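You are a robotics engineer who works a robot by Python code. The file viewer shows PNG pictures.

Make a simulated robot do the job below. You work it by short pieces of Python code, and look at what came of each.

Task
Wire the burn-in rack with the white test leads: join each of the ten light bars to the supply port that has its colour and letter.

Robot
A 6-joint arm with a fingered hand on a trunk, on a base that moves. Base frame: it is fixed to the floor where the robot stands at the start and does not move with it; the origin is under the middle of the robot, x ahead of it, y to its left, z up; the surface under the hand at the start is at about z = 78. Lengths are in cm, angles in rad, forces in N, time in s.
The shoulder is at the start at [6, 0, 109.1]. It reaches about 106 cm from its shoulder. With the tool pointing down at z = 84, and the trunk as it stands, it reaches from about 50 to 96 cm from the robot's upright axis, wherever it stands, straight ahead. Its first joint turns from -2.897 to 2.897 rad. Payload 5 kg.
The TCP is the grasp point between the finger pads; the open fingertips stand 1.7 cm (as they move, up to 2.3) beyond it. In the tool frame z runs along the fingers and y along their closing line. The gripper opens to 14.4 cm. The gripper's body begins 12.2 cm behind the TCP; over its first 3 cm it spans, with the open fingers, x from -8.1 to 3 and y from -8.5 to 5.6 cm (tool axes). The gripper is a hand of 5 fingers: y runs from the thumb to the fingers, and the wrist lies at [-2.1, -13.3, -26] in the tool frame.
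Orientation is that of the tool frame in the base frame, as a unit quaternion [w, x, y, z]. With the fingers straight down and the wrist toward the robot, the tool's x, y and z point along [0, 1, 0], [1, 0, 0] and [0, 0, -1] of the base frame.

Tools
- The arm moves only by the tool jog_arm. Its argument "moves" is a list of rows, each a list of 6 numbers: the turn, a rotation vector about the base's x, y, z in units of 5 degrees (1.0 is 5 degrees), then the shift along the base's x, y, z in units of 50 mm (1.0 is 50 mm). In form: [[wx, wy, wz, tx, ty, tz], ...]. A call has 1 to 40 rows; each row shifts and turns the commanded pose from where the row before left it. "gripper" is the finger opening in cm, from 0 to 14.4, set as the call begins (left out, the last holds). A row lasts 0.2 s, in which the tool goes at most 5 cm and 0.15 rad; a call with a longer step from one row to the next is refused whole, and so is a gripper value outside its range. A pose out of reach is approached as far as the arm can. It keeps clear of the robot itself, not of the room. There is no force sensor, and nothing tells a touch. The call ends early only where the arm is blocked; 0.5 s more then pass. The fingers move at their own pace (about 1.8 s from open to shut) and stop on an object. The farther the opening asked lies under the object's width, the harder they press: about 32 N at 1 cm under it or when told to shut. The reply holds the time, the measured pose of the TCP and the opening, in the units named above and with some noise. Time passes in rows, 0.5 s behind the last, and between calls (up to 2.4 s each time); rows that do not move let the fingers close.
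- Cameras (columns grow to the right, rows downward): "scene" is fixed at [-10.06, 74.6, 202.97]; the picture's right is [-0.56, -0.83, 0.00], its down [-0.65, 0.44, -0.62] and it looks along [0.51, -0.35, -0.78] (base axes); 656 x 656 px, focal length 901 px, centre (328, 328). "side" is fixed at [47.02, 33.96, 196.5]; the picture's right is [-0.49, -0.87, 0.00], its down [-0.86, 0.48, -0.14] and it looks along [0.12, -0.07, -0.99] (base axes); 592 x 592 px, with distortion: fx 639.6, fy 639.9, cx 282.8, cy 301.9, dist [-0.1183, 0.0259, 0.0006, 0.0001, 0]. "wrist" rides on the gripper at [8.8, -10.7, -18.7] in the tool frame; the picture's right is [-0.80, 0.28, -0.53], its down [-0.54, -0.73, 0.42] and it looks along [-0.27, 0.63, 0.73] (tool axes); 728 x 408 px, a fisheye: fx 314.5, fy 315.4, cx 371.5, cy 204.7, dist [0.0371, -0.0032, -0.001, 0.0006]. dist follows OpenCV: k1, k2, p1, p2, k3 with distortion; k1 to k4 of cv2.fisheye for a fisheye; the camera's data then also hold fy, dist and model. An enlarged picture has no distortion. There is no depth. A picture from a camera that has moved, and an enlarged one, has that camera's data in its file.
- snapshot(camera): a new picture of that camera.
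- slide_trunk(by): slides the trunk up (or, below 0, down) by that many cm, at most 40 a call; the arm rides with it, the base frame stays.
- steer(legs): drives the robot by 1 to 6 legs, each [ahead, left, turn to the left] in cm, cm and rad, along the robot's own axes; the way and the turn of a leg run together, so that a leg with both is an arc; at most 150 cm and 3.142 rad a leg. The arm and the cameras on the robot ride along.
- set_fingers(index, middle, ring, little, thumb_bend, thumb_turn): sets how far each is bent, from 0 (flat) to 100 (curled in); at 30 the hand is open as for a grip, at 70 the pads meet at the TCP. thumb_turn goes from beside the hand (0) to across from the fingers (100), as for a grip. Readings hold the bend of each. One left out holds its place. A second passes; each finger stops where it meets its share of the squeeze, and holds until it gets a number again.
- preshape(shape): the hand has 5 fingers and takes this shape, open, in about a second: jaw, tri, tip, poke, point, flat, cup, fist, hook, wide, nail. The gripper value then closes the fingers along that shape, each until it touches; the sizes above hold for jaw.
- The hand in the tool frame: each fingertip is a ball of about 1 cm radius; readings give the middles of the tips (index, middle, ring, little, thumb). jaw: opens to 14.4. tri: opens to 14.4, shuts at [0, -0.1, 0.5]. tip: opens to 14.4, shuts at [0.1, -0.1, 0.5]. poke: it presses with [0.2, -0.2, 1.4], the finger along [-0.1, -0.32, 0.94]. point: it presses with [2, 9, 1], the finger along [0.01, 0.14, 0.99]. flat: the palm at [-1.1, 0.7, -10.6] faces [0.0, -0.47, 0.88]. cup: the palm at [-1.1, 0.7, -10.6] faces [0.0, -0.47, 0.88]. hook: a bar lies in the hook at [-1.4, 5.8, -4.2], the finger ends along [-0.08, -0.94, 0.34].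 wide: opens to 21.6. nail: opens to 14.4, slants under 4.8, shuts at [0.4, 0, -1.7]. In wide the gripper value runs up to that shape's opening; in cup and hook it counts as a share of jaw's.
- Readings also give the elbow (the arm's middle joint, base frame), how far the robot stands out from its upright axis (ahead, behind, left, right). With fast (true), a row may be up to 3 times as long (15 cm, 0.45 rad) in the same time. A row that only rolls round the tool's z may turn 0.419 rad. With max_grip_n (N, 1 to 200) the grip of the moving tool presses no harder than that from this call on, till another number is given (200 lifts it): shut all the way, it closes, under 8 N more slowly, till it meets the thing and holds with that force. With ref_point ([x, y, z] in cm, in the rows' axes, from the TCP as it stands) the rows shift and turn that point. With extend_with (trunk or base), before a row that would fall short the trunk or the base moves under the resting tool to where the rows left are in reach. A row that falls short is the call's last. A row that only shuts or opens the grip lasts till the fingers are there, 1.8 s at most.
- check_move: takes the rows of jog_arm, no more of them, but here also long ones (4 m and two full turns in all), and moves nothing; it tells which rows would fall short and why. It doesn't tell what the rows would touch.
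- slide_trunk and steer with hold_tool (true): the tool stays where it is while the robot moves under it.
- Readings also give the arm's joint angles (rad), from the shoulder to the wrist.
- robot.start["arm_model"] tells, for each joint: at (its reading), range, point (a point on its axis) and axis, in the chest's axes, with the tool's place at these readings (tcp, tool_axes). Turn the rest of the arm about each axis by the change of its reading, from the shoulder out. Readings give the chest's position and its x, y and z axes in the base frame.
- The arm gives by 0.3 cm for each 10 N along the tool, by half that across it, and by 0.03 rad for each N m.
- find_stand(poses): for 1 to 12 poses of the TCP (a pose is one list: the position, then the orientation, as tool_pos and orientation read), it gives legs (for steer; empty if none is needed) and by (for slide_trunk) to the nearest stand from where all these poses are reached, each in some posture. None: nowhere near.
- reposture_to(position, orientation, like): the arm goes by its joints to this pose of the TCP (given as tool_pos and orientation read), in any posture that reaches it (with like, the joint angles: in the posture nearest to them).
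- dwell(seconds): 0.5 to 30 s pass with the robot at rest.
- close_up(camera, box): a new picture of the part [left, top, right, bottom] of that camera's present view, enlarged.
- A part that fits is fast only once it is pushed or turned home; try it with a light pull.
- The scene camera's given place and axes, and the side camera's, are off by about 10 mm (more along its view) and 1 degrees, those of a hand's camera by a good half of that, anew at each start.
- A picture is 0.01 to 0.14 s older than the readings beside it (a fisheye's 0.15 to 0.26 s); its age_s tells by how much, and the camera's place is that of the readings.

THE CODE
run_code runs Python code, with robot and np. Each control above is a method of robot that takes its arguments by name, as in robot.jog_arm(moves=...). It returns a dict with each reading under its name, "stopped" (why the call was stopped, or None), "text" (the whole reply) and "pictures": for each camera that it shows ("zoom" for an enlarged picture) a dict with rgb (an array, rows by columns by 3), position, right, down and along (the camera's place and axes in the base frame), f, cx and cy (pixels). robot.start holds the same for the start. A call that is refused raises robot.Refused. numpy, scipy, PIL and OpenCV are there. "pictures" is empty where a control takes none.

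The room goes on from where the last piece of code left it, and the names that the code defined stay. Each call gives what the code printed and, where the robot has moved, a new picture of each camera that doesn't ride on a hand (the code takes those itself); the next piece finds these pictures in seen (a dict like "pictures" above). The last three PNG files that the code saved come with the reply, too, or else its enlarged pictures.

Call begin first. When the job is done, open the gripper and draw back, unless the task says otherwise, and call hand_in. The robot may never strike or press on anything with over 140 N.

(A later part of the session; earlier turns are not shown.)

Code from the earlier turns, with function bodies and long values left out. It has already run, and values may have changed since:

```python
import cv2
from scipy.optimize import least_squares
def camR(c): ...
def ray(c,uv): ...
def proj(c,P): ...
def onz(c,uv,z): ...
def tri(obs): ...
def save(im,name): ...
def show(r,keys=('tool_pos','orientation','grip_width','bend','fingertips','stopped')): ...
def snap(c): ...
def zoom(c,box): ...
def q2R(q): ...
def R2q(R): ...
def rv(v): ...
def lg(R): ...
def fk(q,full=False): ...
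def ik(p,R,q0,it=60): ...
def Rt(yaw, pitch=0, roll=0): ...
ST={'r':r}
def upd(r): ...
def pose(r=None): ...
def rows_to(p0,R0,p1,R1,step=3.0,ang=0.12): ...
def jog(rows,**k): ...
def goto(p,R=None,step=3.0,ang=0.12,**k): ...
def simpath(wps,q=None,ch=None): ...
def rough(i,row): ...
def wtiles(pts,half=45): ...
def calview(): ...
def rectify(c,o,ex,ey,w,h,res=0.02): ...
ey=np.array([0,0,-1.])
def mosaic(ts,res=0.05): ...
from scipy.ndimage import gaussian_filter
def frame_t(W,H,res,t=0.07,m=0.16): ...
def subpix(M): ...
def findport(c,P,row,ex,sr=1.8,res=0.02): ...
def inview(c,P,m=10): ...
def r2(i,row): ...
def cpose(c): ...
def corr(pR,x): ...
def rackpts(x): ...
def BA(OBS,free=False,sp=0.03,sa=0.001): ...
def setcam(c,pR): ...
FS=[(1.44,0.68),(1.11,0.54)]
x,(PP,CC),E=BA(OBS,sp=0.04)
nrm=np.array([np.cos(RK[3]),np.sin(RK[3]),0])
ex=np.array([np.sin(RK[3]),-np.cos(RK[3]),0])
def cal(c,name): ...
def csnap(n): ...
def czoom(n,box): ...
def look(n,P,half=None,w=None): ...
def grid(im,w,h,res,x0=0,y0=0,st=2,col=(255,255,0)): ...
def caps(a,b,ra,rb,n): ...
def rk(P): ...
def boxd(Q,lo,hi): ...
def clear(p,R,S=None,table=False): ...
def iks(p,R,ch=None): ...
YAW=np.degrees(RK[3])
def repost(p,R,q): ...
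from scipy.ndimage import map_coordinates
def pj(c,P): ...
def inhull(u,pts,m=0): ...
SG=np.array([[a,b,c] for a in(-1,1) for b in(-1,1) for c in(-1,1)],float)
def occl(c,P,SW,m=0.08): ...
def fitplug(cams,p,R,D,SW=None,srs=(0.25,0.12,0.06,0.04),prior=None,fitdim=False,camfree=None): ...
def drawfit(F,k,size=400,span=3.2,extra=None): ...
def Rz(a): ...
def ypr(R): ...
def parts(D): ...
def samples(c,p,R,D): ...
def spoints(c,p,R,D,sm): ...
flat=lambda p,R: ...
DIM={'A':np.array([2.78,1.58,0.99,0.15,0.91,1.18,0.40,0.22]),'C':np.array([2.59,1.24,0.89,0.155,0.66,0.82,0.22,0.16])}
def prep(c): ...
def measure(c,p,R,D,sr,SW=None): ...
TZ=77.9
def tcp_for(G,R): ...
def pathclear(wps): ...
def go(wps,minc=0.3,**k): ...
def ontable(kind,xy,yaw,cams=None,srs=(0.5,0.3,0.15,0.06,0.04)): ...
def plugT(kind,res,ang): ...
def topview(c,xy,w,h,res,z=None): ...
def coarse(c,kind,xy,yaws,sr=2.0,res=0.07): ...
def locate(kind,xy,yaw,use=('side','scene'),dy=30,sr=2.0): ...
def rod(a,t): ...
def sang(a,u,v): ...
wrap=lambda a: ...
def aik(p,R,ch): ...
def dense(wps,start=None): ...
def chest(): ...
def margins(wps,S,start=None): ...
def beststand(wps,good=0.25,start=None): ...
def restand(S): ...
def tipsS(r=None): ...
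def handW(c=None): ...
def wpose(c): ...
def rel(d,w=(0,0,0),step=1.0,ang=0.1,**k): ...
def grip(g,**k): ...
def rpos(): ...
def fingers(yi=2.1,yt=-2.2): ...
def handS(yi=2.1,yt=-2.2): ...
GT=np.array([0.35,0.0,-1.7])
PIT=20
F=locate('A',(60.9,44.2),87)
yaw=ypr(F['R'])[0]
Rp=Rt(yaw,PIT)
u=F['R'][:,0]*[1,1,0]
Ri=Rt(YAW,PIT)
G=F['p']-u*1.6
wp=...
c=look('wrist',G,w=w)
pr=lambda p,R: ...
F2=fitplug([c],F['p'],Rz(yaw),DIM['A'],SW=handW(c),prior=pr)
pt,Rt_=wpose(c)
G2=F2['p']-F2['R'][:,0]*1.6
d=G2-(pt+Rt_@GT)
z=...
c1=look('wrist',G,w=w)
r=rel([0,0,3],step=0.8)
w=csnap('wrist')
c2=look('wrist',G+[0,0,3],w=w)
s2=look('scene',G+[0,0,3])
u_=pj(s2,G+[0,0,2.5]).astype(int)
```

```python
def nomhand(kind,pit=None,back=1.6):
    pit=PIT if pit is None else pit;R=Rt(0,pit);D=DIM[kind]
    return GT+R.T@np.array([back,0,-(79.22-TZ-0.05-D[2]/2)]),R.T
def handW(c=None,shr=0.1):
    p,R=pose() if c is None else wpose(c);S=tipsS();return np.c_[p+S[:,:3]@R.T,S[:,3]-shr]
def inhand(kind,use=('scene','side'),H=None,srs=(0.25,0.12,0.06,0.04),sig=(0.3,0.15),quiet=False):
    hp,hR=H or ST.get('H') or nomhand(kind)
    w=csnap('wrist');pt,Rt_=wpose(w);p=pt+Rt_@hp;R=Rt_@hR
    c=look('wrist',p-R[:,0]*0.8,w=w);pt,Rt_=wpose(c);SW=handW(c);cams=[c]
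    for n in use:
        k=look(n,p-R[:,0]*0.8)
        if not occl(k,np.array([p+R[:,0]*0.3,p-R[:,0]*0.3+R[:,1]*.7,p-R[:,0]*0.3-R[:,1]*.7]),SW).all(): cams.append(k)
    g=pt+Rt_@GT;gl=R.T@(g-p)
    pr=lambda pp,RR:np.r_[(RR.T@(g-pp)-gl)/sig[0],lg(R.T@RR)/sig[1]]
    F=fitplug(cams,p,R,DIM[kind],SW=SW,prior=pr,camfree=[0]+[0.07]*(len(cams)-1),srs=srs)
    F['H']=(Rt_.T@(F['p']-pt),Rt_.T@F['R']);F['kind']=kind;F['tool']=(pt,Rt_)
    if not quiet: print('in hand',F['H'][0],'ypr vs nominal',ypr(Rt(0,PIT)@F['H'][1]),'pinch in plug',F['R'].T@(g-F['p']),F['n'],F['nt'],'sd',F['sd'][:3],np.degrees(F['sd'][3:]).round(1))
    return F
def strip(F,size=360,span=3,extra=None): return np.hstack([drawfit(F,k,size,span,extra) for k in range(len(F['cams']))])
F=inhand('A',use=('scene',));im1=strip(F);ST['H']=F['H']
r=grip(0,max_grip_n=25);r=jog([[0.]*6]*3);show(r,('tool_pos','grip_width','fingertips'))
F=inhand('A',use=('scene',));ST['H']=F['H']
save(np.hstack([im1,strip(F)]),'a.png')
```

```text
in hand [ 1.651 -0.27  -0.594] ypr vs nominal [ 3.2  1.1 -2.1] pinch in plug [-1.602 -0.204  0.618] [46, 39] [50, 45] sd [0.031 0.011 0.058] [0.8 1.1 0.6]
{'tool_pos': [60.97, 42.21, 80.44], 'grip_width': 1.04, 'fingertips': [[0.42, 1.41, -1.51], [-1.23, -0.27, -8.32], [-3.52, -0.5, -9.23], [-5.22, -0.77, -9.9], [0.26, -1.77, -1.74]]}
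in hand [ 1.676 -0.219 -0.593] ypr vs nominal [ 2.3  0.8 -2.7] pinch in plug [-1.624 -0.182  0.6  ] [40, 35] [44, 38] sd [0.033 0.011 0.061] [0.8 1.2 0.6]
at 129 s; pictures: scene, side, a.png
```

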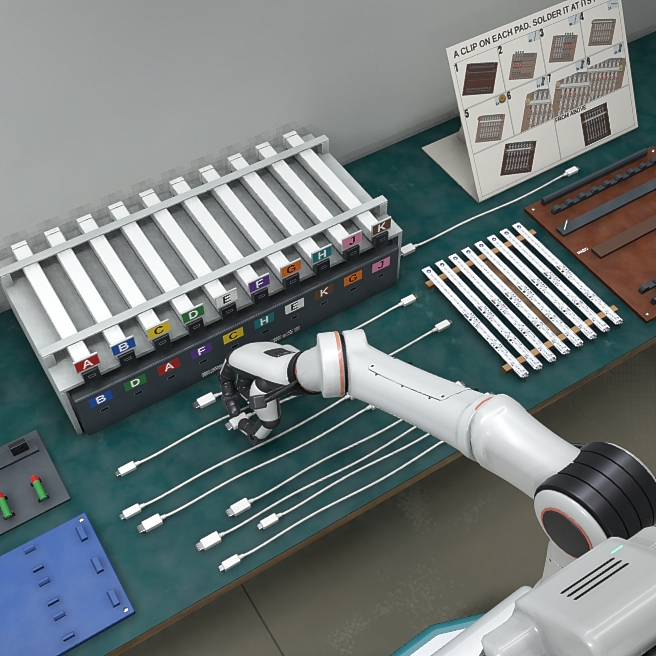

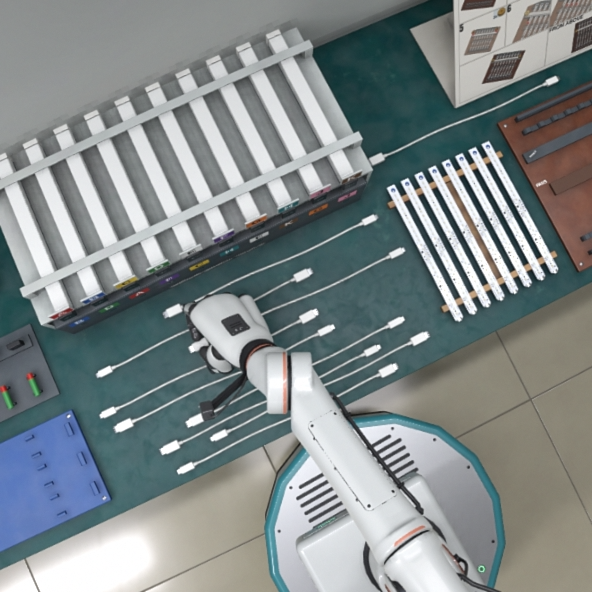

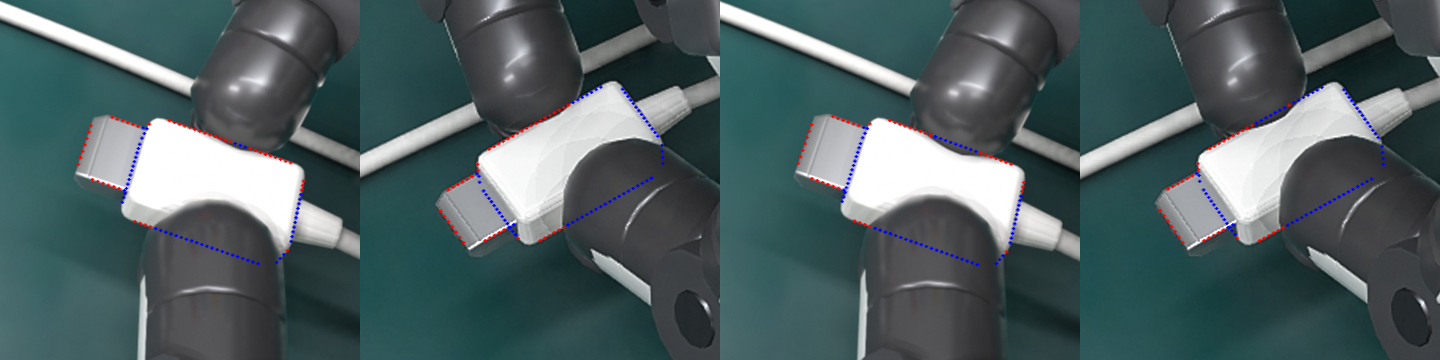

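```python
RP=Rz(YAW)
def tool_for(pp,RR,H=None):
    hp,hR=H or ST['H'];R=RR@hR.T;return np.array(pp)-R@hp,R
wp=[tool_for([60.5,50,86],Rz(87)),tool_for([60,68,86],Rz(80)),tool_for([62,64,85],Rz(30)),tool_for(PP[0,0]-5*nrm,RP)]
S=beststand(wp+[tool_for(PP[0,0],RP)],start=pose());print(S)
if S[2]<0.2: restand(S[0])
go(wp,step=2.0)
F=inhand('A',use=('side',));print(F['p']-PP[0,0],ypr(F['R']))
w=csnap('wrist');save(w['rgb'],'b.png');save(strip(F,400,5,extra=[PP[0,0]]),'a.png')
```

```text
(array([ 0.13, 27.68, 84.23]), np.float64(0.25), np.float64(0.25), np.float64(0.7))
in hand [ 1.515 -0.075 -0.397] ypr vs nominal [-2.  -1.2 -2.5] pinch in plug [-1.554 -0.163  0.787] [29, 37] [36, 44] sd [0.017 0.029 0.062] [0.9 0.6 0.3]
[-5.094  0.3   -0.278] [-7.5 -2.5  0.1]
at 135 s; pictures: scene, side, b.png, a.png
```

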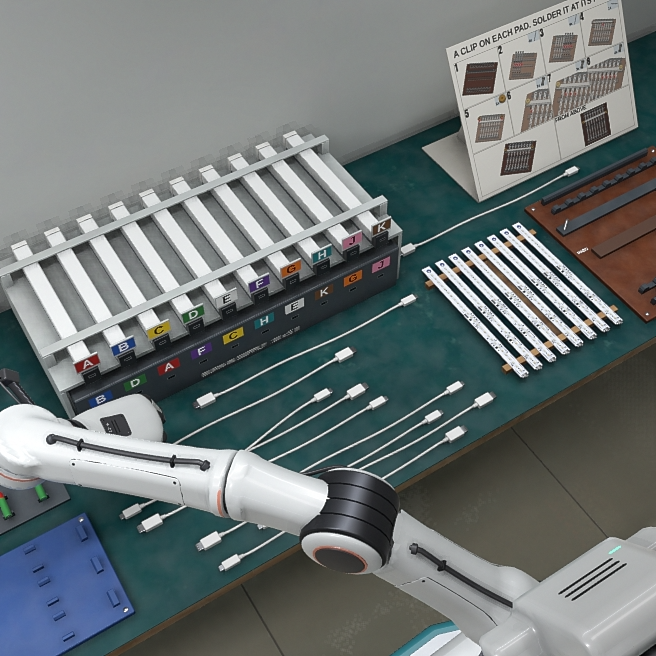

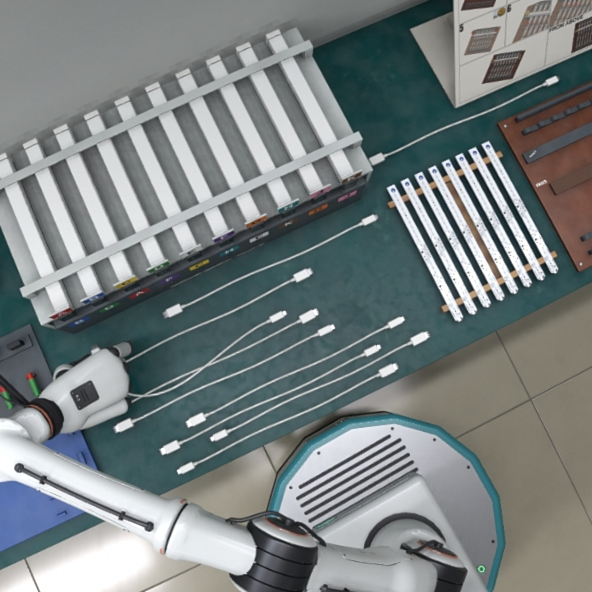

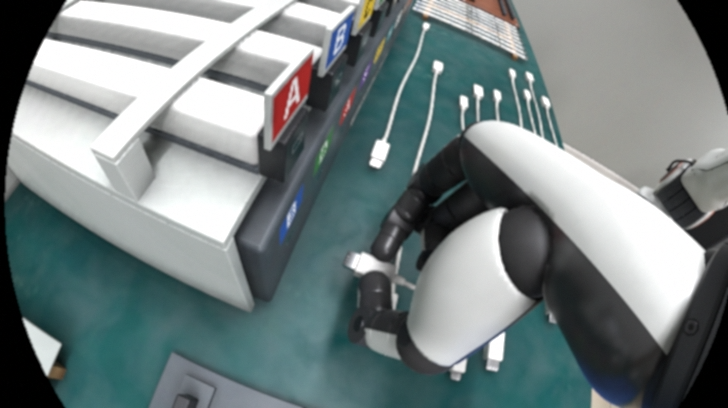

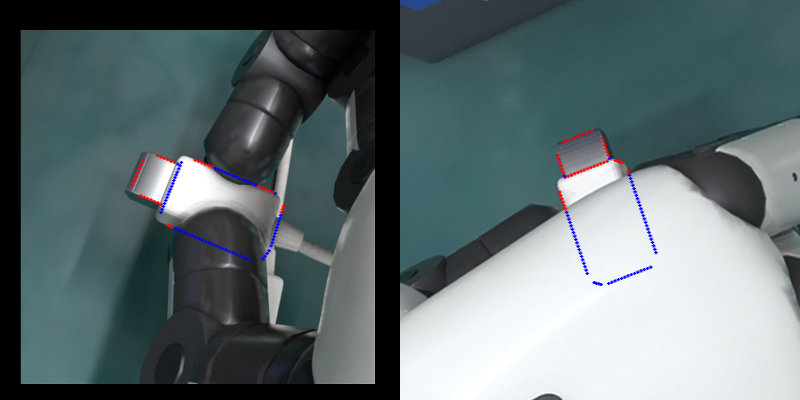

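```python
Fa=F
F=inhand('A',use=(),srs=(0.3,0.2,0.12,0.06,0.04));F['cams'].append(Fa['cams'][1]);F['M'].append(Fa['M'][1])
save(strip(F,700,2.5),'a.png');show(ST['r'])
```

```text
in hand [ 1.525 -0.127 -0.497] ypr vs nominal [ 1.6  5.1 -2.3] pinch in plug [-1.448 -0.12   0.856] [35] [35] sd [0.017 0.053 0.11 ] [1.2 1.7 0.9]
{'tool_pos': [67.67, 59.08, 81.86], 'orientation': [-0.016, 0.985, -0.053, 0.165], 'grip_width': 0.86, 'bend': [74.0, 100.0, 100.0, 100.0, 52.0, 100.0], 'fingertips': [[0.51, 1.42, -1.56], [-1.23, -0.27, -8.32], [-3.54, -0.6, -9.28], [-5.26, -0.81, -10.0], [0.43, -1.7, -1.82]], 'stopped': None}
at 135 s; pictures: a.png
```

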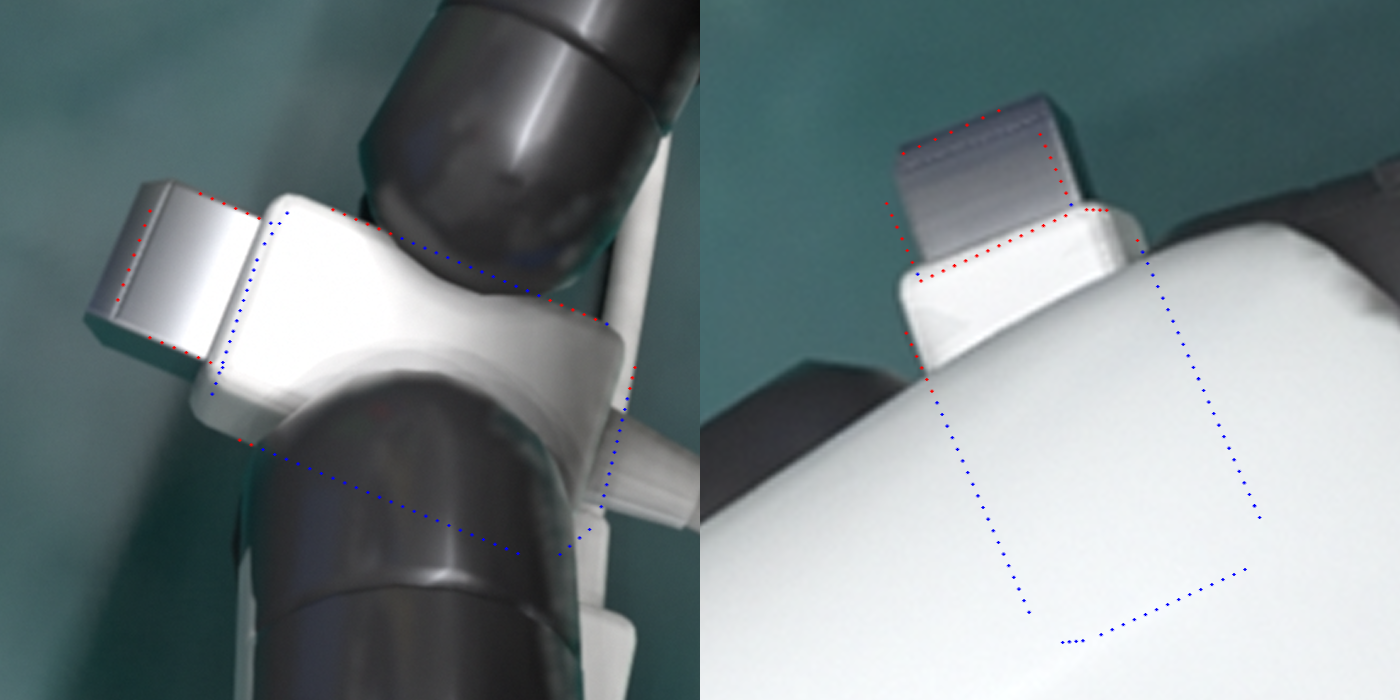

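```python
def samples(c,p,R,D,metal=True):
    cp=R.T@(c['position']-p);out=[];PT=parts(D);c0,h,r=PT['b'];cn={}
    for ax in range(3):
        a1,a2=(ax+1)%3,(ax+2)%3
        for s1 in(-1,1):
            for s2 in(-1,1):
                if (s1*(cp[a1]-c0[a1])>h[a1])!=(s2*(cp[a2]-c0[a2])>h[a2]):
                    U=np.zeros(3);U[a1]=s1;U[a2]=s2;E=np.eye(3)[ax];N=np.cross(E,c0+U*h-cp);N/=np.linalg.norm(N);N*=np.sign(N@U)
                    for t in np.linspace(-1,1,(29,17,5)[ax]): out.append(('b',tuple(U+E*t),tuple(N)))
                    for t in(-1,1): cn.setdefault(tuple(U+E*t),[]).append(N)
    for U,Ns in cn.items():
        if len(Ns)==2:
            k=int(np.arccos(np.clip(Ns[0]@Ns[1],-1,1))/0.3)
            for s in np.linspace(0,1,k+2)[1:-1]:
                N=Ns[0]*(1-s)+Ns[1]*s;out.append(('b',U,tuple(N/np.linalg.norm(N))))
    def add(k,U,E,o_):
        N=np.cross(E,PT[k][0]+np.array(U)*PT[k][1]-cp);N/=np.linalg.norm(N);out.append((k,tuple(U),tuple(N*np.sign(N@o_))))
    if cp[0]>-1 and cp[2]>0:   # top front edge of the body, seen against the front face or the metal
        pass
    if metal:
        for s1 in(-1,1):
            for t in np.linspace(-0.8,0.9,7): add('m',[t,s1,1],[1,0,0],[0,s1,0])
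        for t in np.linspace(-0.8,0.8,7): add('t',[1,t,1],[0,1,0],[1,0,0])
    return out
def spoints(c,p,R,D,sm):
    PT=parts(D);K=np.array([s[0] for s in sm]);U=np.array([s[1] for s in sm]);N=np.array([s[2] for s in sm])
    ki=(K=='m')+2*(K=='t');c0=np.array([PT[k][0] for k in 'bmt'])[ki];h=np.array([PT[k][1] for k in 'bmt'])[ki];r=np.array([PT[k][2] for k in 'bmt'])[ki]
    return p+(c0+U*h+N*r[:,None])@R.T,N@R.T
def measure(c,p,R,D,sr,SW=None):
    sm=samples(c,p,R,D,metal=sr<0.1);P,N=spoints(c,p,R,D,sm);u=pj(c,P);n=pj(c,P+0.01*N)-u;sc=np.linalg.norm(n,axis=1)/0.01;n/=np.linalg.norm(n,axis=1)[:,None]
    K=np.array([s[0] for s in sm]);L,W,T,r,l,w,t,ch=D
    hb=pj(c,p+(np.array([-L/2,0,0])+SG*[L/2,W/2,T/2])@R.T);hm=pj(c,p+(np.array([l/2,0,0])+SG*[l/2,w/2,t/2])@R.T)
    hr=pj(c,p+(np.array([-L-0.45,0,0])+SG*[0.45,0.33,0.3])@R.T);s_=sc.mean()
    ok=~occl(c,P,SW);cp=R.T@(c['position']-p)
    ok&=~((K=='b')&inhull(u,hr,0.03*s_))
    if cp[0]>-0.5: ok&=~((K=='b')&inhull(u,hm,0.02*s_))
    ok&=~((K!='b')&inhull(u,hb,0.05*s_))
    H,Wd=c['rgb'].shape[:2];ok&=(u[:,0]>3)&(u[:,0]<Wd-3)&(u[:,1]>3)&(u[:,1]<H-3)
    ts=np.arange(-sr*s_-2,sr*s_+2.01,0.5);X=u[:,None]+n[:,None]*ts[None,:,None]
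    I=np.stack([map_coordinates(g,[X[...,1],X[...,0]],order=1,mode='nearest') for g in prep(c)],-1)
    G=(I[:,4:]-I[:,:-4])/2;tt=ts[2:-2]
    front=(K=='b')&inhull(u,hm,0.03*s_)
    Sg=np.where((K=='b')[:,None],np.where(front[:,None],-G[...,0],-G[...,3]),np.linalg.norm(G[...,:3],axis=2)/1.5)
    Sg=np.sign(Sg)*np.sqrt(np.abs(Sg)*5)*np.exp(-0.5*(tt/(0.8*sr*s_+2))**2)[None]
    j=np.clip(Sg.argmax(1),1,len(tt)-2);ii=np.arange(len(j));a,b,cc=Sg[ii,j-1],Sg[ii,j],Sg[ii,j+1]
    off=tt[j]+0.5*np.clip(0.5*(a-cc)/(a-2*b+cc-1e-6),-1,1)
    ok&=(b>np.where(K=='b',4.5,4))&(b>=a)&(b>=cc)
    # a body edge has the plug's light inside it
    ins=map_coordinates(prep(c)[3],(u+n*(off-0.05*s_)[:,None]).T[::-1],order=1,mode='nearest');ok&=(K!='b')|(ins>85)
    wt=np.where(K=='b',1.0,np.where(K=='m',0.7,0.5))
    return [s for s,o_ in zip(sm,ok) if o_],(u+n*off[:,None])[ok],n[ok],s_,wt[ok]
def drawfit(F,k,size=400,span=3.2,extra=None):
    c=F['cams'][k];p,R,D=F['p'],F['R'],F['D'];u0=pj(c,p-R[:,0]*0.6);s_=c['f']/((p-c['position'])@c['along']);z=size/(2*span*s_)
    A=np.array([[z,0,size/2-z*u0[0]],[0,z,size/2-z*u0[1]]]);im=cv2.warpAffine(c['rgb'],A,(size,size),flags=cv2.INTER_CUBIC)
    def dots(P,col,rad=16):
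        for u in pj(c,np.array(P)):
            v=A@np.r_[u,1]
            if abs(v).max()<5000: cv2.circle(im,(int(v[0]*16),int(v[1]*16)),rad,col,-1,cv2.LINE_AA,4)
    dots(spoints(c,p,R,D,samples(c,p,R,D))[0],(0,80,255),12)
    if F['M'][k][0]: dots(spoints(c,p,R,D,F['M'][k][0])[0],(255,0,0),18)
    if extra is not None: dots(extra,(255,255,0),20)
    return im
FILLED=set()
def anchor(w,targets,tiles=None,quiet=False):
    # w: calibrated wrist picture; returns the 6-vector that corrects it so that the ports fit
    obs=[];tiles=list(tiles or [])
    for (i,row) in targets:
        P=PP[i,row]
        if (i,row) in FILLED or not inview(w,P,8) or (w['position']-P)@nrm<1.0: continue
        t=next((t for t in tiles if inview(t,P,60)),None)
        if t is None: t=look('wrist',P,w=w);tiles.append(t)
        if not inview(t,P,20) or occl(t,P[None],handW(t))[0]: continue
        g=((t['position']-P)@nrm)/np.linalg.norm(t['position']-P)
        W_,H_=FS[row];res=0.01;srx=0.4;srz=min(1.5,0.25/g)
        im=rectify(t,P,ex,ey,W_+2*srx+0.4,H_+2*srz+0.4,res).astype(np.float32).mean(2)
        T=gaussian_filter(frame_t(W_,H_,res,t=0.09),(0.012/g/res*0.8,0.5))
        M=cv2.matchTemplate(im,T,cv2.TM_CCOEFF_NORMED);M[~np.isfinite(M)]=0;a,b,s=subpix(M)
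        Q=P+(a-(M.shape[1]-1)/2)*res*ex+(b-(M.shape[0]-1)/2)*res*ey
        if s>0.6: d=camR(t)@(Q-t['position']);obs.append((P,d/np.linalg.norm(d),s,i,row))
    base=cpose(w)
    def res(x,raw=False):
        p,R=corr(base,x);E=[]
        for P,d,s,_,_ in obs: q=R.T@(P-p);E.append(q-d*np.linalg.norm(q))
        if raw: return np.array(E)
        e=np.array(E).ravel()/0.012;return np.r_[np.sign(e)*np.sqrt(np.log1p(e**2)),x[:3]/0.09,x[3:]/0.002]
    x=np.zeros(6)
    if obs:
        def res2(x):
            return np.r_[res(x,True).ravel()/0.015,x[:3]/0.09,x[3:]/0.002]
        x=least_squares(res2,x,loss='soft_l1',x_scale='jac').x;x=least_squares(res,x,x_scale='jac').x
    if not quiet: print('anchor',[(o_[3],o_[4],round(float(o_[2]),2)) for o_ in obs],'res',np.linalg.norm(res(x,True),axis=1) if obs else None,'shift',base[1]@x[:3],x[3:]*1000)
    return x,len(obs)
def inhand(kind,use=('scene','side'),H=None,srs=(0.15,0.1,0.06,0.04),sig=(0.3,0.15),quiet=False,targets=None):
    hp,hR=H or ST.get('H') or nomhand(kind)
    w=csnap('wrist');pt,Rt_=wpose(w);p=pt+Rt_@hp;R=Rt_@hR
    c=look('wrist',p-R[:,0]*0.3,w=w);cf=0.07;na=0
    if targets:
        x,na=anchor(w,targets,[c],quiet);c=setcam(c,corr(cpose(c),x));cf=0.015 if na else cf
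    pt,Rt_=wpose(c);p=pt+Rt_@hp;R=Rt_@hR;SW=handW(c);cams=[c]
    for n in use:
        k=look(n,p-R[:,0]*0.8)
        if not occl(k,np.array([p+R[:,0]*0.5,p-R[:,0]*0.2+R[:,1]*.7,p-R[:,0]*0.2-R[:,1]*.7]),SW).all(): cams.append(k)
    g=pt+Rt_@GT;gl=R.T@(g-p)
    pr=lambda pp,RR:np.r_[(RR.T@(g-pp)-gl)/sig[0],lg(R.T@RR)/sig[1]]
    F=fitplug(cams,p,R,DIM[kind],SW=SW,prior=pr,camfree=[0]+[cf]*(len(cams)-1),srs=srs)
    F['H']=(Rt_.T@(F['p']-pt),Rt_.T@F['R']);F['kind']=kind;F['tool']=(pt,Rt_);F['na']=na
    if not quiet: print('in hand',F['H'][0],'ypr',ypr(Rt(0,PIT)@F['H'][1]),'pinch',F['R'].T@(g-F['p']),F['n'],F['nt'],'sd',F['sd'][:3],np.degrees(F['sd'][3:]).round(1))
    return F
def tg(i,row): return [(j,r_) for j in(i,i+1,i-1,i+2) for r_ in(row,1-row) if 0<=j<10]
def err(F,i,row):
    e=RP.T@(F['p']+F['R'][:,0]*F['D'][4]-PP[i,row]);return e,ypr(RP.T@F['R'])
F=inhand('A',use=('side',),targets=tg(0,0));print(err(F,0,0));save(strip(F,600,2.5),'a.png')
```

```text
anchor [] res None shift [0. 0. 0.] [0. 0. 0.]
in hand [ 1.645 -0.118 -0.444] ypr [-2.4 -1.5 -1.5] pinch [-1.659 -0.204  0.688] [51, 55] [55, 62] sd [0.007 0.028 0.058] [0.7 0.5 0.3]
(array([-4.087, -0.031, -0.234]), array([-4.5, -2.8,  1.1]))
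at 135 s; pictures: a.png
```

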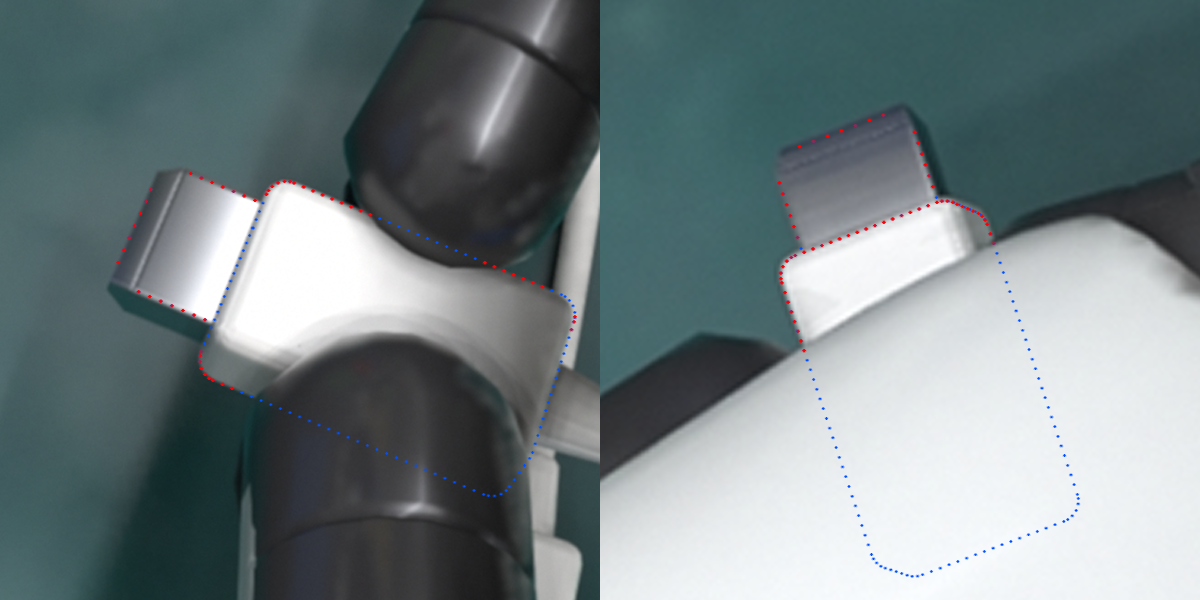

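```python
w=csnap('wrist');t=look('wrist',(PP[0,0]+PP[0,1])/2,w=w,half=75);print((w['position']-PP[0,0])@nrm)
im=t['rgb'].copy()
for i in range(3):
    for row in(0,1):
        u_=pj(t,PP[i,row]);cv2.circle(im,(int(u_[0]),int(u_[1])),2,(255,255,0),-1)
save(np.hstack([im,rectify(t,PP[0,0]+[0,0,5]+ex*3,ex,ey,14,18.2,0.025)]),'a.png')
```

```text
-3.3594587145238894
at 135 s; pictures: a.png
```

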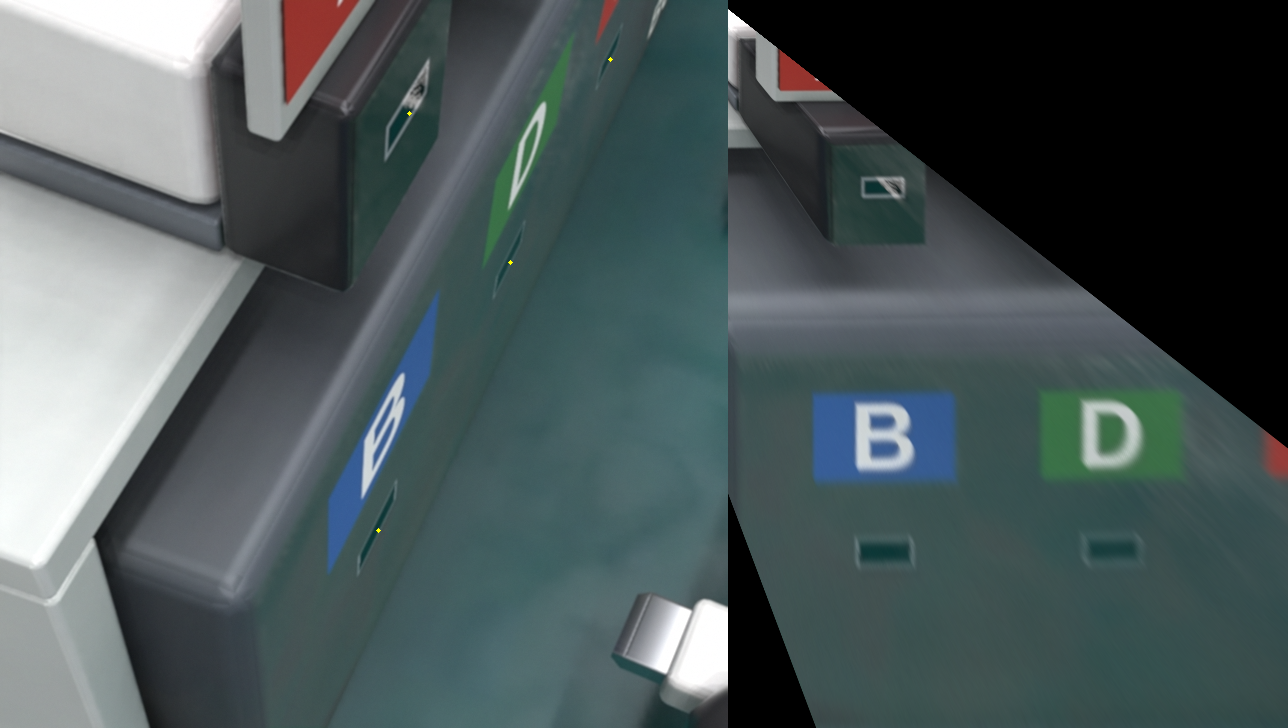

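```python
def anchor(w,targets,tiles=None,quiet=False):
    obs=[];tiles=list(tiles or [])
    for (i,row) in targets:
        P=PP[i,row]
        if (i,row) in FILLED or not inview(w,P,8) or (P-w['position'])@nrm<1.0: continue
        t=next((t for t in tiles if inview(t,P,70)),None)
        if t is None: t=look('wrist',P,w=w);tiles.append(t)
        if not inview(t,P,20) or occl(t,P[None],handW(t))[0]: continue
        g=((P-t['position'])@nrm)/np.linalg.norm(t['position']-P)
        W_,H_=FS[row];res=0.01;srx=min(1.5,0.3+0.12/g);srz=min(1.5,0.2/g)
        im=rectify(t,P,ex,ey,W_+2*srx+0.4,H_+2*srz+0.4,res).astype(np.float32).mean(2)
        T=gaussian_filter(frame_t(W_,H_,res,t=0.09),(0.012/g/res*0.6,0.5))
        M=cv2.matchTemplate(im,T,cv2.TM_CCOEFF_NORMED);M[~np.isfinite(M)]=0;a,b,s=subpix(M)
        Q=P+(a-(M.shape[1]-1)/2)*res*ex+(b-(M.shape[0]-1)/2)*res*ey
        if s>0.55: d=camR(t)@(Q-t['position']);obs.append((P,d/np.linalg.norm(d),s,i,row))
    base=cpose(w)
    def res(x,raw=False):
        p,R=corr(base,x);E=[]
        for P,d,s,_,_ in obs: q=R.T@(P-p);E.append(q-d*np.linalg.norm(q))
        if raw: return np.array(E)
        e=np.array(E).ravel()/0.012;return np.r_[np.sign(e)*np.sqrt(np.log1p(e**2)),x[:3]/0.09,x[3:]/0.002]
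    x=np.zeros(6)
    if obs:
        res2=lambda x:np.r_[res(x,True).ravel()/0.015,x[:3]/0.09,x[3:]/0.002]
        x=least_squares(res2,x,loss='soft_l1',x_scale='jac').x;x=least_squares(res,x,x_scale='jac').x
    if not quiet: print('anchor',[(o_[3],o_[4],round(float(o_[2]),2)) for o_ in obs],'res',np.linalg.norm(res(x,True),axis=1) if obs else None,'shift',base[1]@x[:3],x[3:]*1000)
    return x,len(obs)
F=inhand('A',use=('side',),targets=tg(0,0));print(err(F,0,0));ST['H']=F['H']
def moveplug(F,pp,RR,step=1.0):
    pt,Rt_=F['tool'];p1,R1=tool_for(pp,RR,F['H']);return rel(p1-pt,lg(R1@Rt_.T),step=step)
for k in range(2):
    moveplug(F,PP[0,0]-4.5*nrm,RP);upd(robot.dwell(seconds=0.5))
    F=inhand('A',use=('side',),targets=tg(0,0));print(err(F,0,0));ST['H']=F['H']
save(strip(F,400,2.5),'a.png')
```

```text
anchor [(0, 0, 0.85), (1, 0, 0.83), (1, 1, 0.72), (2, 0, 0.75)] res [0.002 0.001 0.003 0.003] shift [-0.037  0.024 -0.021] [-1.125 -0.164  0.444]
in hand [ 1.635 -0.1   -0.419] ypr [-1.8 -0.5  1.5] pinch [-1.648 -0.131  0.755] [42, 54] [43, 58] sd [0.005 0.01  0.022] [1.3 0.5 0.3]
(array([-4.129,  0.004, -0.275]), array([-4. , -1.7,  4.2]))
anchor [(0, 0, 0.93), (0, 1, 0.92), (1, 0, 0.88), (1, 1, 0.85), (2, 0, 0.81), (2, 1, 0.77)] res [0.005 0.001 0.002 0.002 0.01  0.005] shift [-0.091  0.007 -0.001] [ 0.792 -0.749  0.17 ]
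in hand [ 1.703 -0.096 -0.405] ypr [-0.3  1.  -3. ] pinch [-1.7   -0.146  0.778] [56, 55] [57, 61] sd [0.004 0.01  0.018] [0.7 0.4 0.2]
(array([-3.59 ,  0.002, -0.001]), array([ 1.6,  1.7, -4.6]))
anchor [(0, 0, 0.94), (1, 0, 0.9), (2, 0, 0.81)] res [0.005 0.003 0.006] shift [-0.146  0.098 -0.088] [-1.627  0.468 -1.388]
in hand [ 1.657 -0.109 -0.38 ] ypr [ 0.2  0.5 -4. ] pinch [-1.673 -0.16   0.798] [60, 52] [61, 59] sd [0.004 0.009 0.02 ] [0.7 0.5 0.2]
(array([-3.602,  0.032,  0.034]), array([ 0.5, -0.6, -1. ]))
at 138 s; pictures: scene, side, a.png
```

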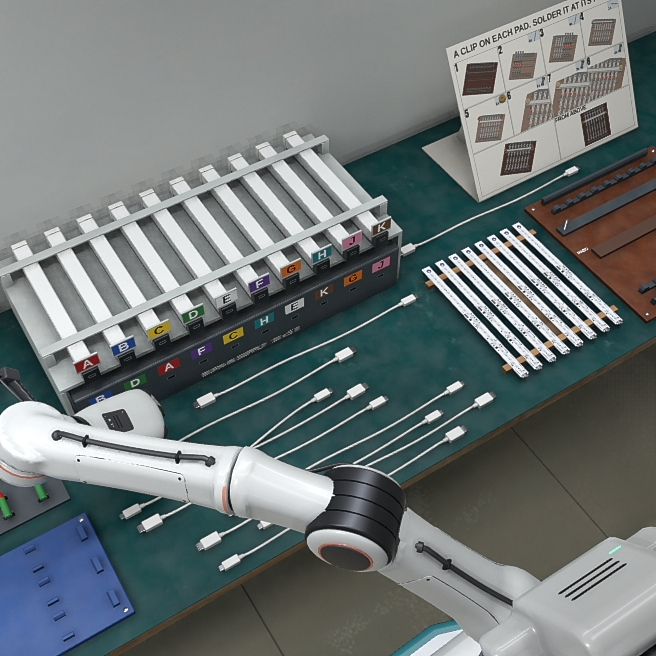

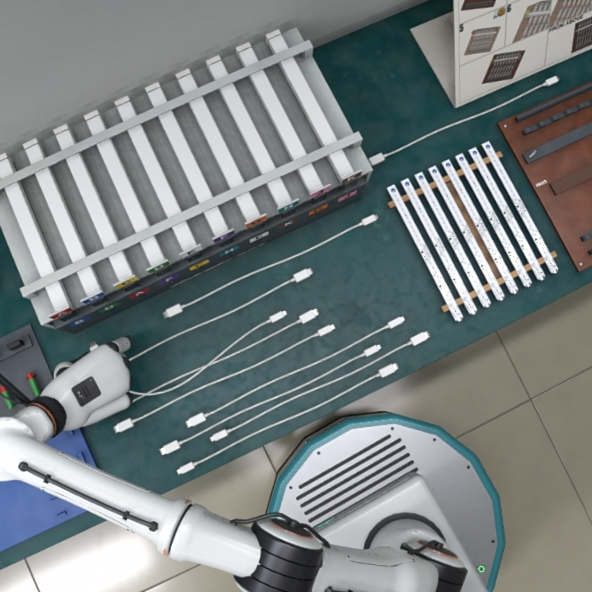

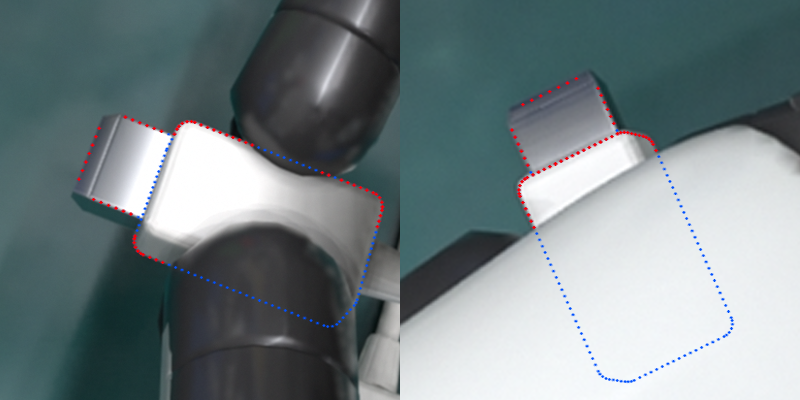

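```python
e,_=err(F,0,0)
rel(RP@np.array([-0.25-e[0],-e[1]*0.7,-e[2]*0.7]),step=0.7);upd(robot.dwell(seconds=0.5))
F=inhand('A',use=('side',),sig=(0.03,0.02),srs=(0.08,0.05,0.04));print(err(F,0,0))
def portpts(i,row):
    W_,H_=FS[row];return [PP[i,row]+a*W_/2*ex+b*H_/2*ey for a in(-1,1) for b in(-1,1)]
save(strip(F,500,2.5,extra=portpts(0,0)),'a.png')
```

```text
in hand [ 1.66  -0.114 -0.388] ypr [ 0.3  0.4 -3.8] pinch [-1.675 -0.158  0.789] [46, 41] [48, 45] sd [0.005 0.014 0.029] [0.7 0.6 0.3]
(array([-0.271,  0.073,  0.033]), array([ 0.7, -0.5, -0.8]))
at 140 s; pictures: scene, side, a.png
```

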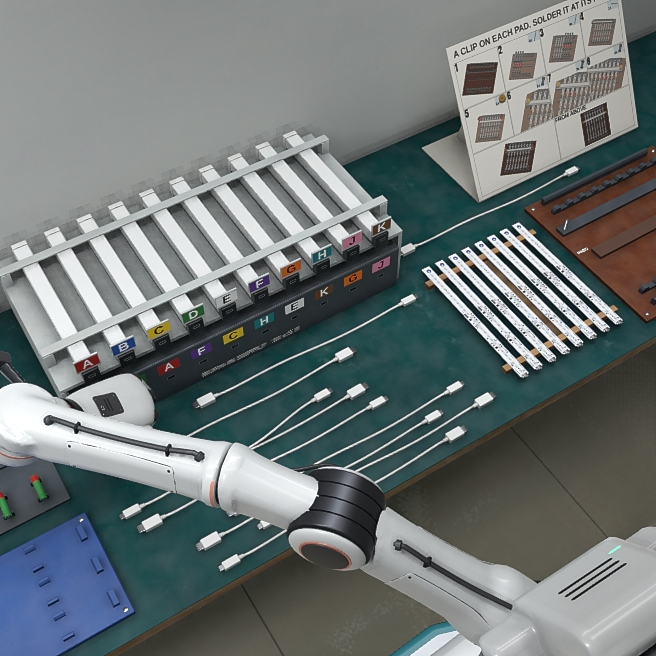

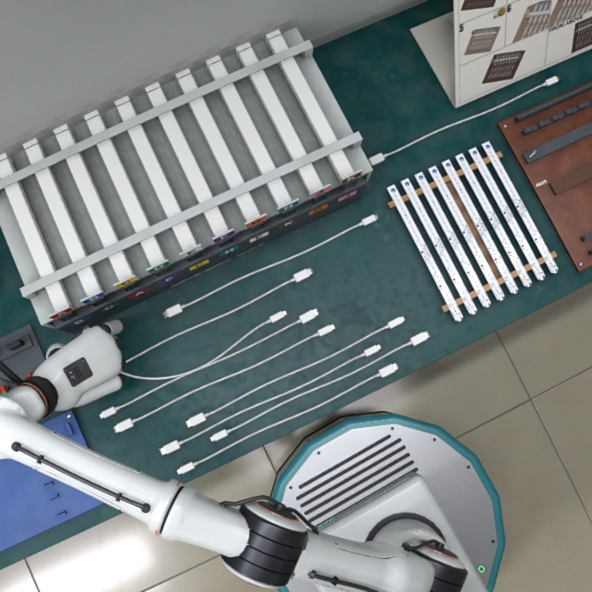

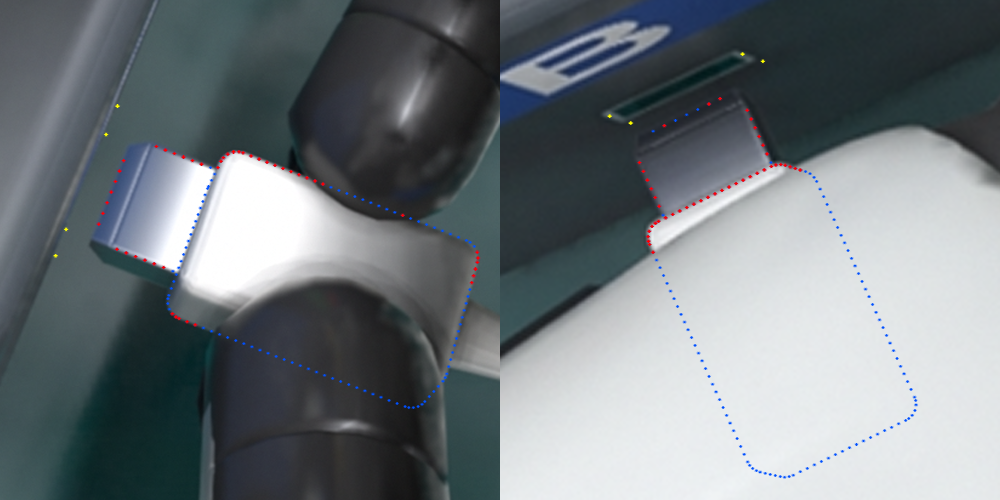

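```python
_inh=inhand
def inhand(kind,**k):
    F=_inh(kind,**k)
    if len(F['cams'])>1:
        d=F['dc'][1:].mean(0)*(1 if not F['na'] else 0.7);F['p']=F['p']-d;F['tool']=(F['tool'][0]-d,F['tool'][1]);F['cams']=[{**c,'position':c['position']-d} for c in F['cams']]
    return F
F=inhand('A',use=('side',),sig=(0.03,0.02),srs=(0.08,0.05,0.04));e,_=err(F,0,0);print(e)
p0=rpos();ims=[];x=e[0]
for tgt in(0.3,0.7,1.05):
    rel(nrm*(tgt-x),step=0.15);x=tgt
    F=inhand('A',use=('side',),sig=(0.1,0.05),srs=(0.12,0.08,0.05,0.04));print(tgt,err(F,0,0),RP.T@(rpos()-p0))
    ims.append(np.vstack([drawfit(F,k,400,2.5,portpts(0,0)) if k<len(F['cams']) else np.zeros((400,400,3),np.uint8) for k in(0,1)]))
save(np.hstack(ims),'a.png')
```

```text
in hand [ 1.66  -0.115 -0.388] ypr [ 0.3  0.5 -3.8] pinch [-1.674 -0.159  0.789] [45, 41] [47, 45] sd [0.005 0.014 0.029] [0.7 0.6 0.3]
[-0.317  0.018  0.021]
in hand [ 1.688 -0.196 -0.559] ypr [ 2.1  4.2 -4. ] pinch [-1.604 -0.185  0.724] [36, 38] [39, 41] sd [0.008 0.025 0.051] [0.9 0.7 0.3]
0.3 (array([0.203, 0.013, 0.165]), array([ 2.3,  3.5, -1. ])) [ 0.557  0.062 -0.08 ]
in hand [ 1.767 -0.221 -0.425] ypr [-1.4  4.9 -3.2] pinch [-1.694 -0.311  0.846] [14, 22] [19, 25] sd [0.058 0.036 0.069] [2.  1.1 0.5]
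0.7 (array([0.914, 0.131, 0.16 ]), array([-1.3,  4. , -0.2])) [ 0.935 -0.066  0.13 ]
in hand [ 1.692 -0.15  -0.396] ypr [-1.4  4.4 -5. ] pinch [-1.64  -0.268  0.873] [8, 23] [8, 26] sd [0.044 0.036 0.069] [2.  1.  0.5]
1.05 (array([0.868, 0.007, 0.285]), array([-1.2,  3.5, -1.9])) [1.071 0.022 0.13 ]
at 144 s; pictures: scene, side, a.png
```

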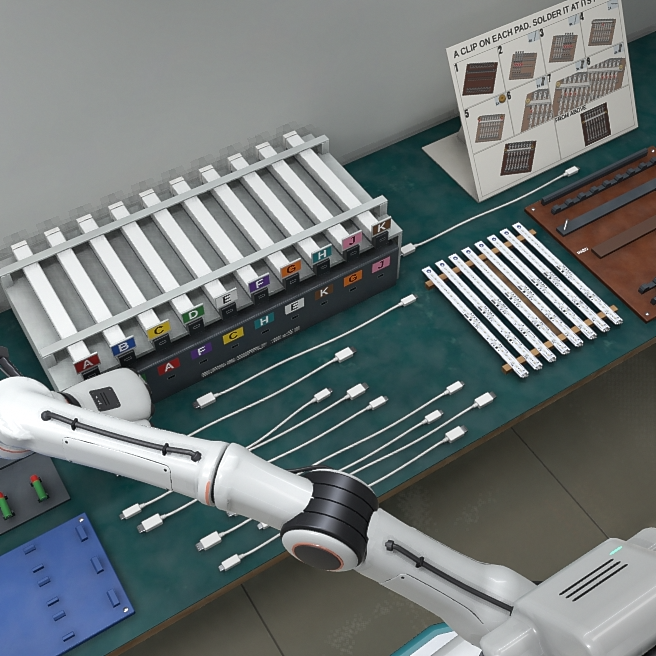

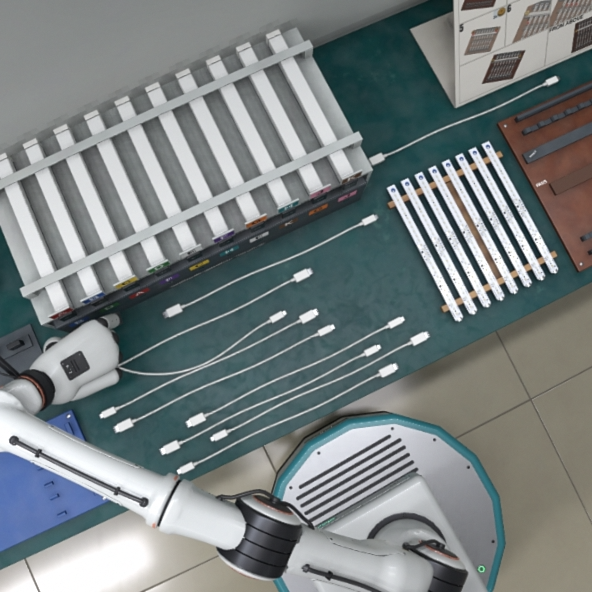

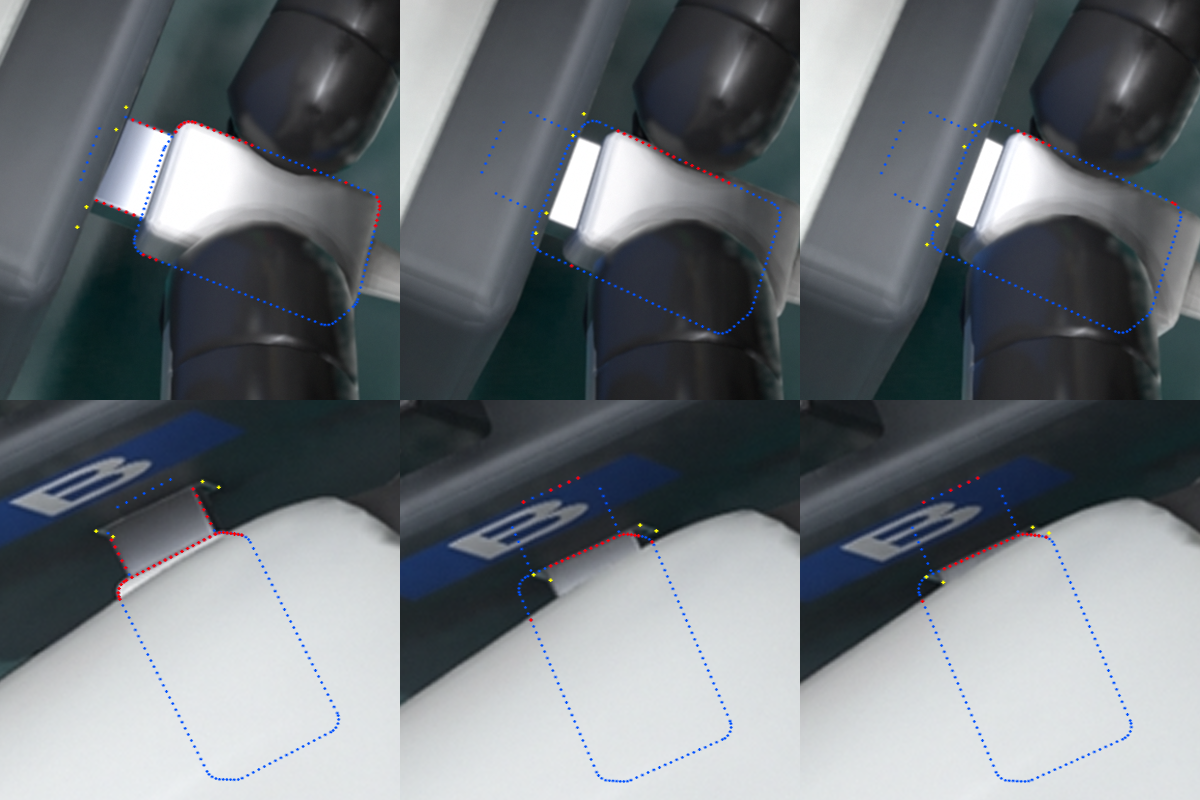

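```python
H0=ST['H'];best=None
for dx in(-0.35,):
    for dp in(0,8,16):
        hR=H0[1]@rv([0,-np.radians(dp),0]);g_=H0[0]+H0[1]@[-1.6,0,0];hp=g_+hR@[1.6+dx,0,0]
        Fk=inhand('A',use=(),H=(hp,hR),sig=(0.2,0.2));print(err(Fk,0,0))
        if best is None or Fk['n'][0]>best['n'][0]: best=Fk
show(ST['r'])
im=drawfit(best,0,800,2.6,portpts(0,0));im=(255*(im/255.)**0.7).astype(np.uint8);save(im,'a.png')
```

```text
in hand [ 1.42 -0.17 -0.5 ] ypr [-8.3  4.1  4.1] pinch [-1.319 -0.311  0.883] [23] [30] sd [0.017 0.099 0.195] [7.3 3.7 2.5]
(array([ 0.563, -0.055,  0.287]), array([-8. ,  2.8,  7. ]))
in hand [ 1.304 -0.114 -0.433] ypr [-0.4  6.9 -1.6] pinch [-1.216 -0.153  1.013] [29] [30] sd [0.012 0.037 0.074] [1.7 1.  0.5]
(array([0.48 , 0.015, 0.233]), array([-0.3,  6. ,  1.5]))
in hand [ 1.29  -0.041 -1.001] ypr [ 2.  25.9 -5. ] pinch [-0.864 -0.071  0.79 ] [27] [27] sd [0.015 0.054 0.129] [1.6 0.8 0.4]
(array([ 0.2  , -0.069,  1.052]), array([ 0.9, 25.2, -1.5]))
{'tool_pos': [72.54, 58.69, 82.07], 'orientation': [-0.022, 0.985, -0.03, 0.167], 'grip_width': 0.7, 'bend': [74.0, 100.0, 100.0, 100.0, 53.0, 100.0], 'fingertips': [[0.47, 1.4, -1.46], [-1.23, -0.27, -8.32], [-3.53, -0.55, -9.47], [-5.27, -0.8, -10.05], [0.37, -1.71, -1.88]], 'stopped': None}
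at 144 s; pictures: a.png
```

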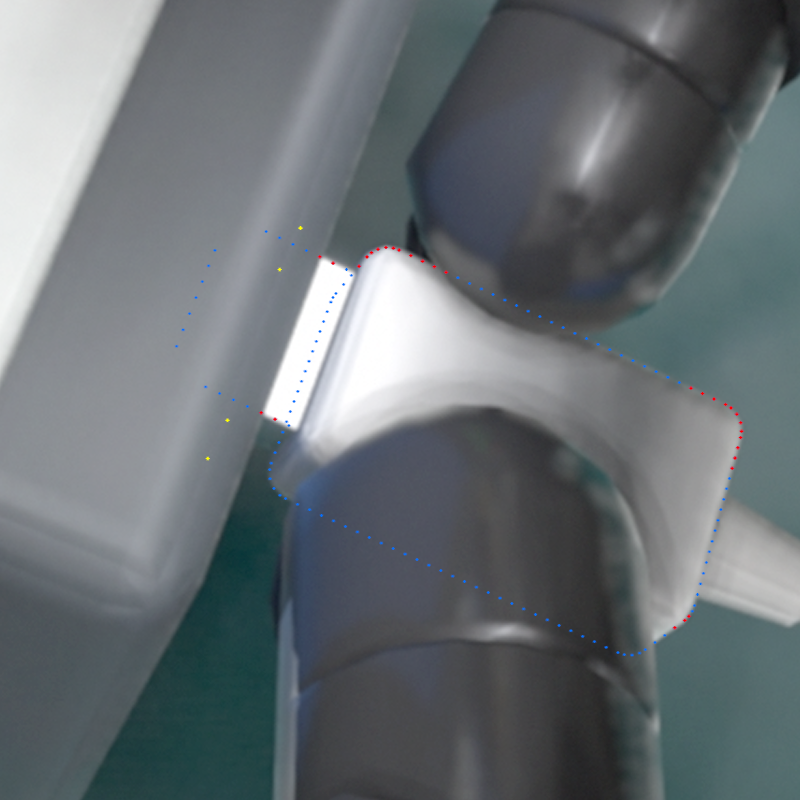

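```python
def wcrop(P,size=380,span=2.6,gam=0.75,w=None):
    w=w or csnap('wrist');c=look('wrist',P,w=w);return crop(c,P,size,span,gam)
def crop(c,P,size=380,span=2.6,gam=1.0):
    u0=pj(c,np.array(P));s_=c['f']/((P-c['position'])@c['along']);z=size/(2*span*s_)
    im=cv2.warpAffine(c['rgb'],np.array([[z,0,size/2-z*u0[0]],[0,z,size/2-z*u0[1]]]),(size,size),flags=cv2.INTER_CUBIC if z>0.8 else cv2.INTER_AREA)
    return (255*(im/255.)**gam).astype(np.uint8)
ims=[]
for k in range(3):
    rel([0,0,0.13]);print(RP.T@(rpos()-p0),ST['r']['grip_width']);ims.append(wcrop(PP[0,0]-nrm*1.3))
save(np.hstack(ims),'a.png')
```

```text
[1.167 0.087 0.11 ] 0.74
[1.191 0.009 0.16 ] 0.73
[1.262 0.003 0.42 ] 0.73
at 146 s; pictures: scene, side, a.png
```

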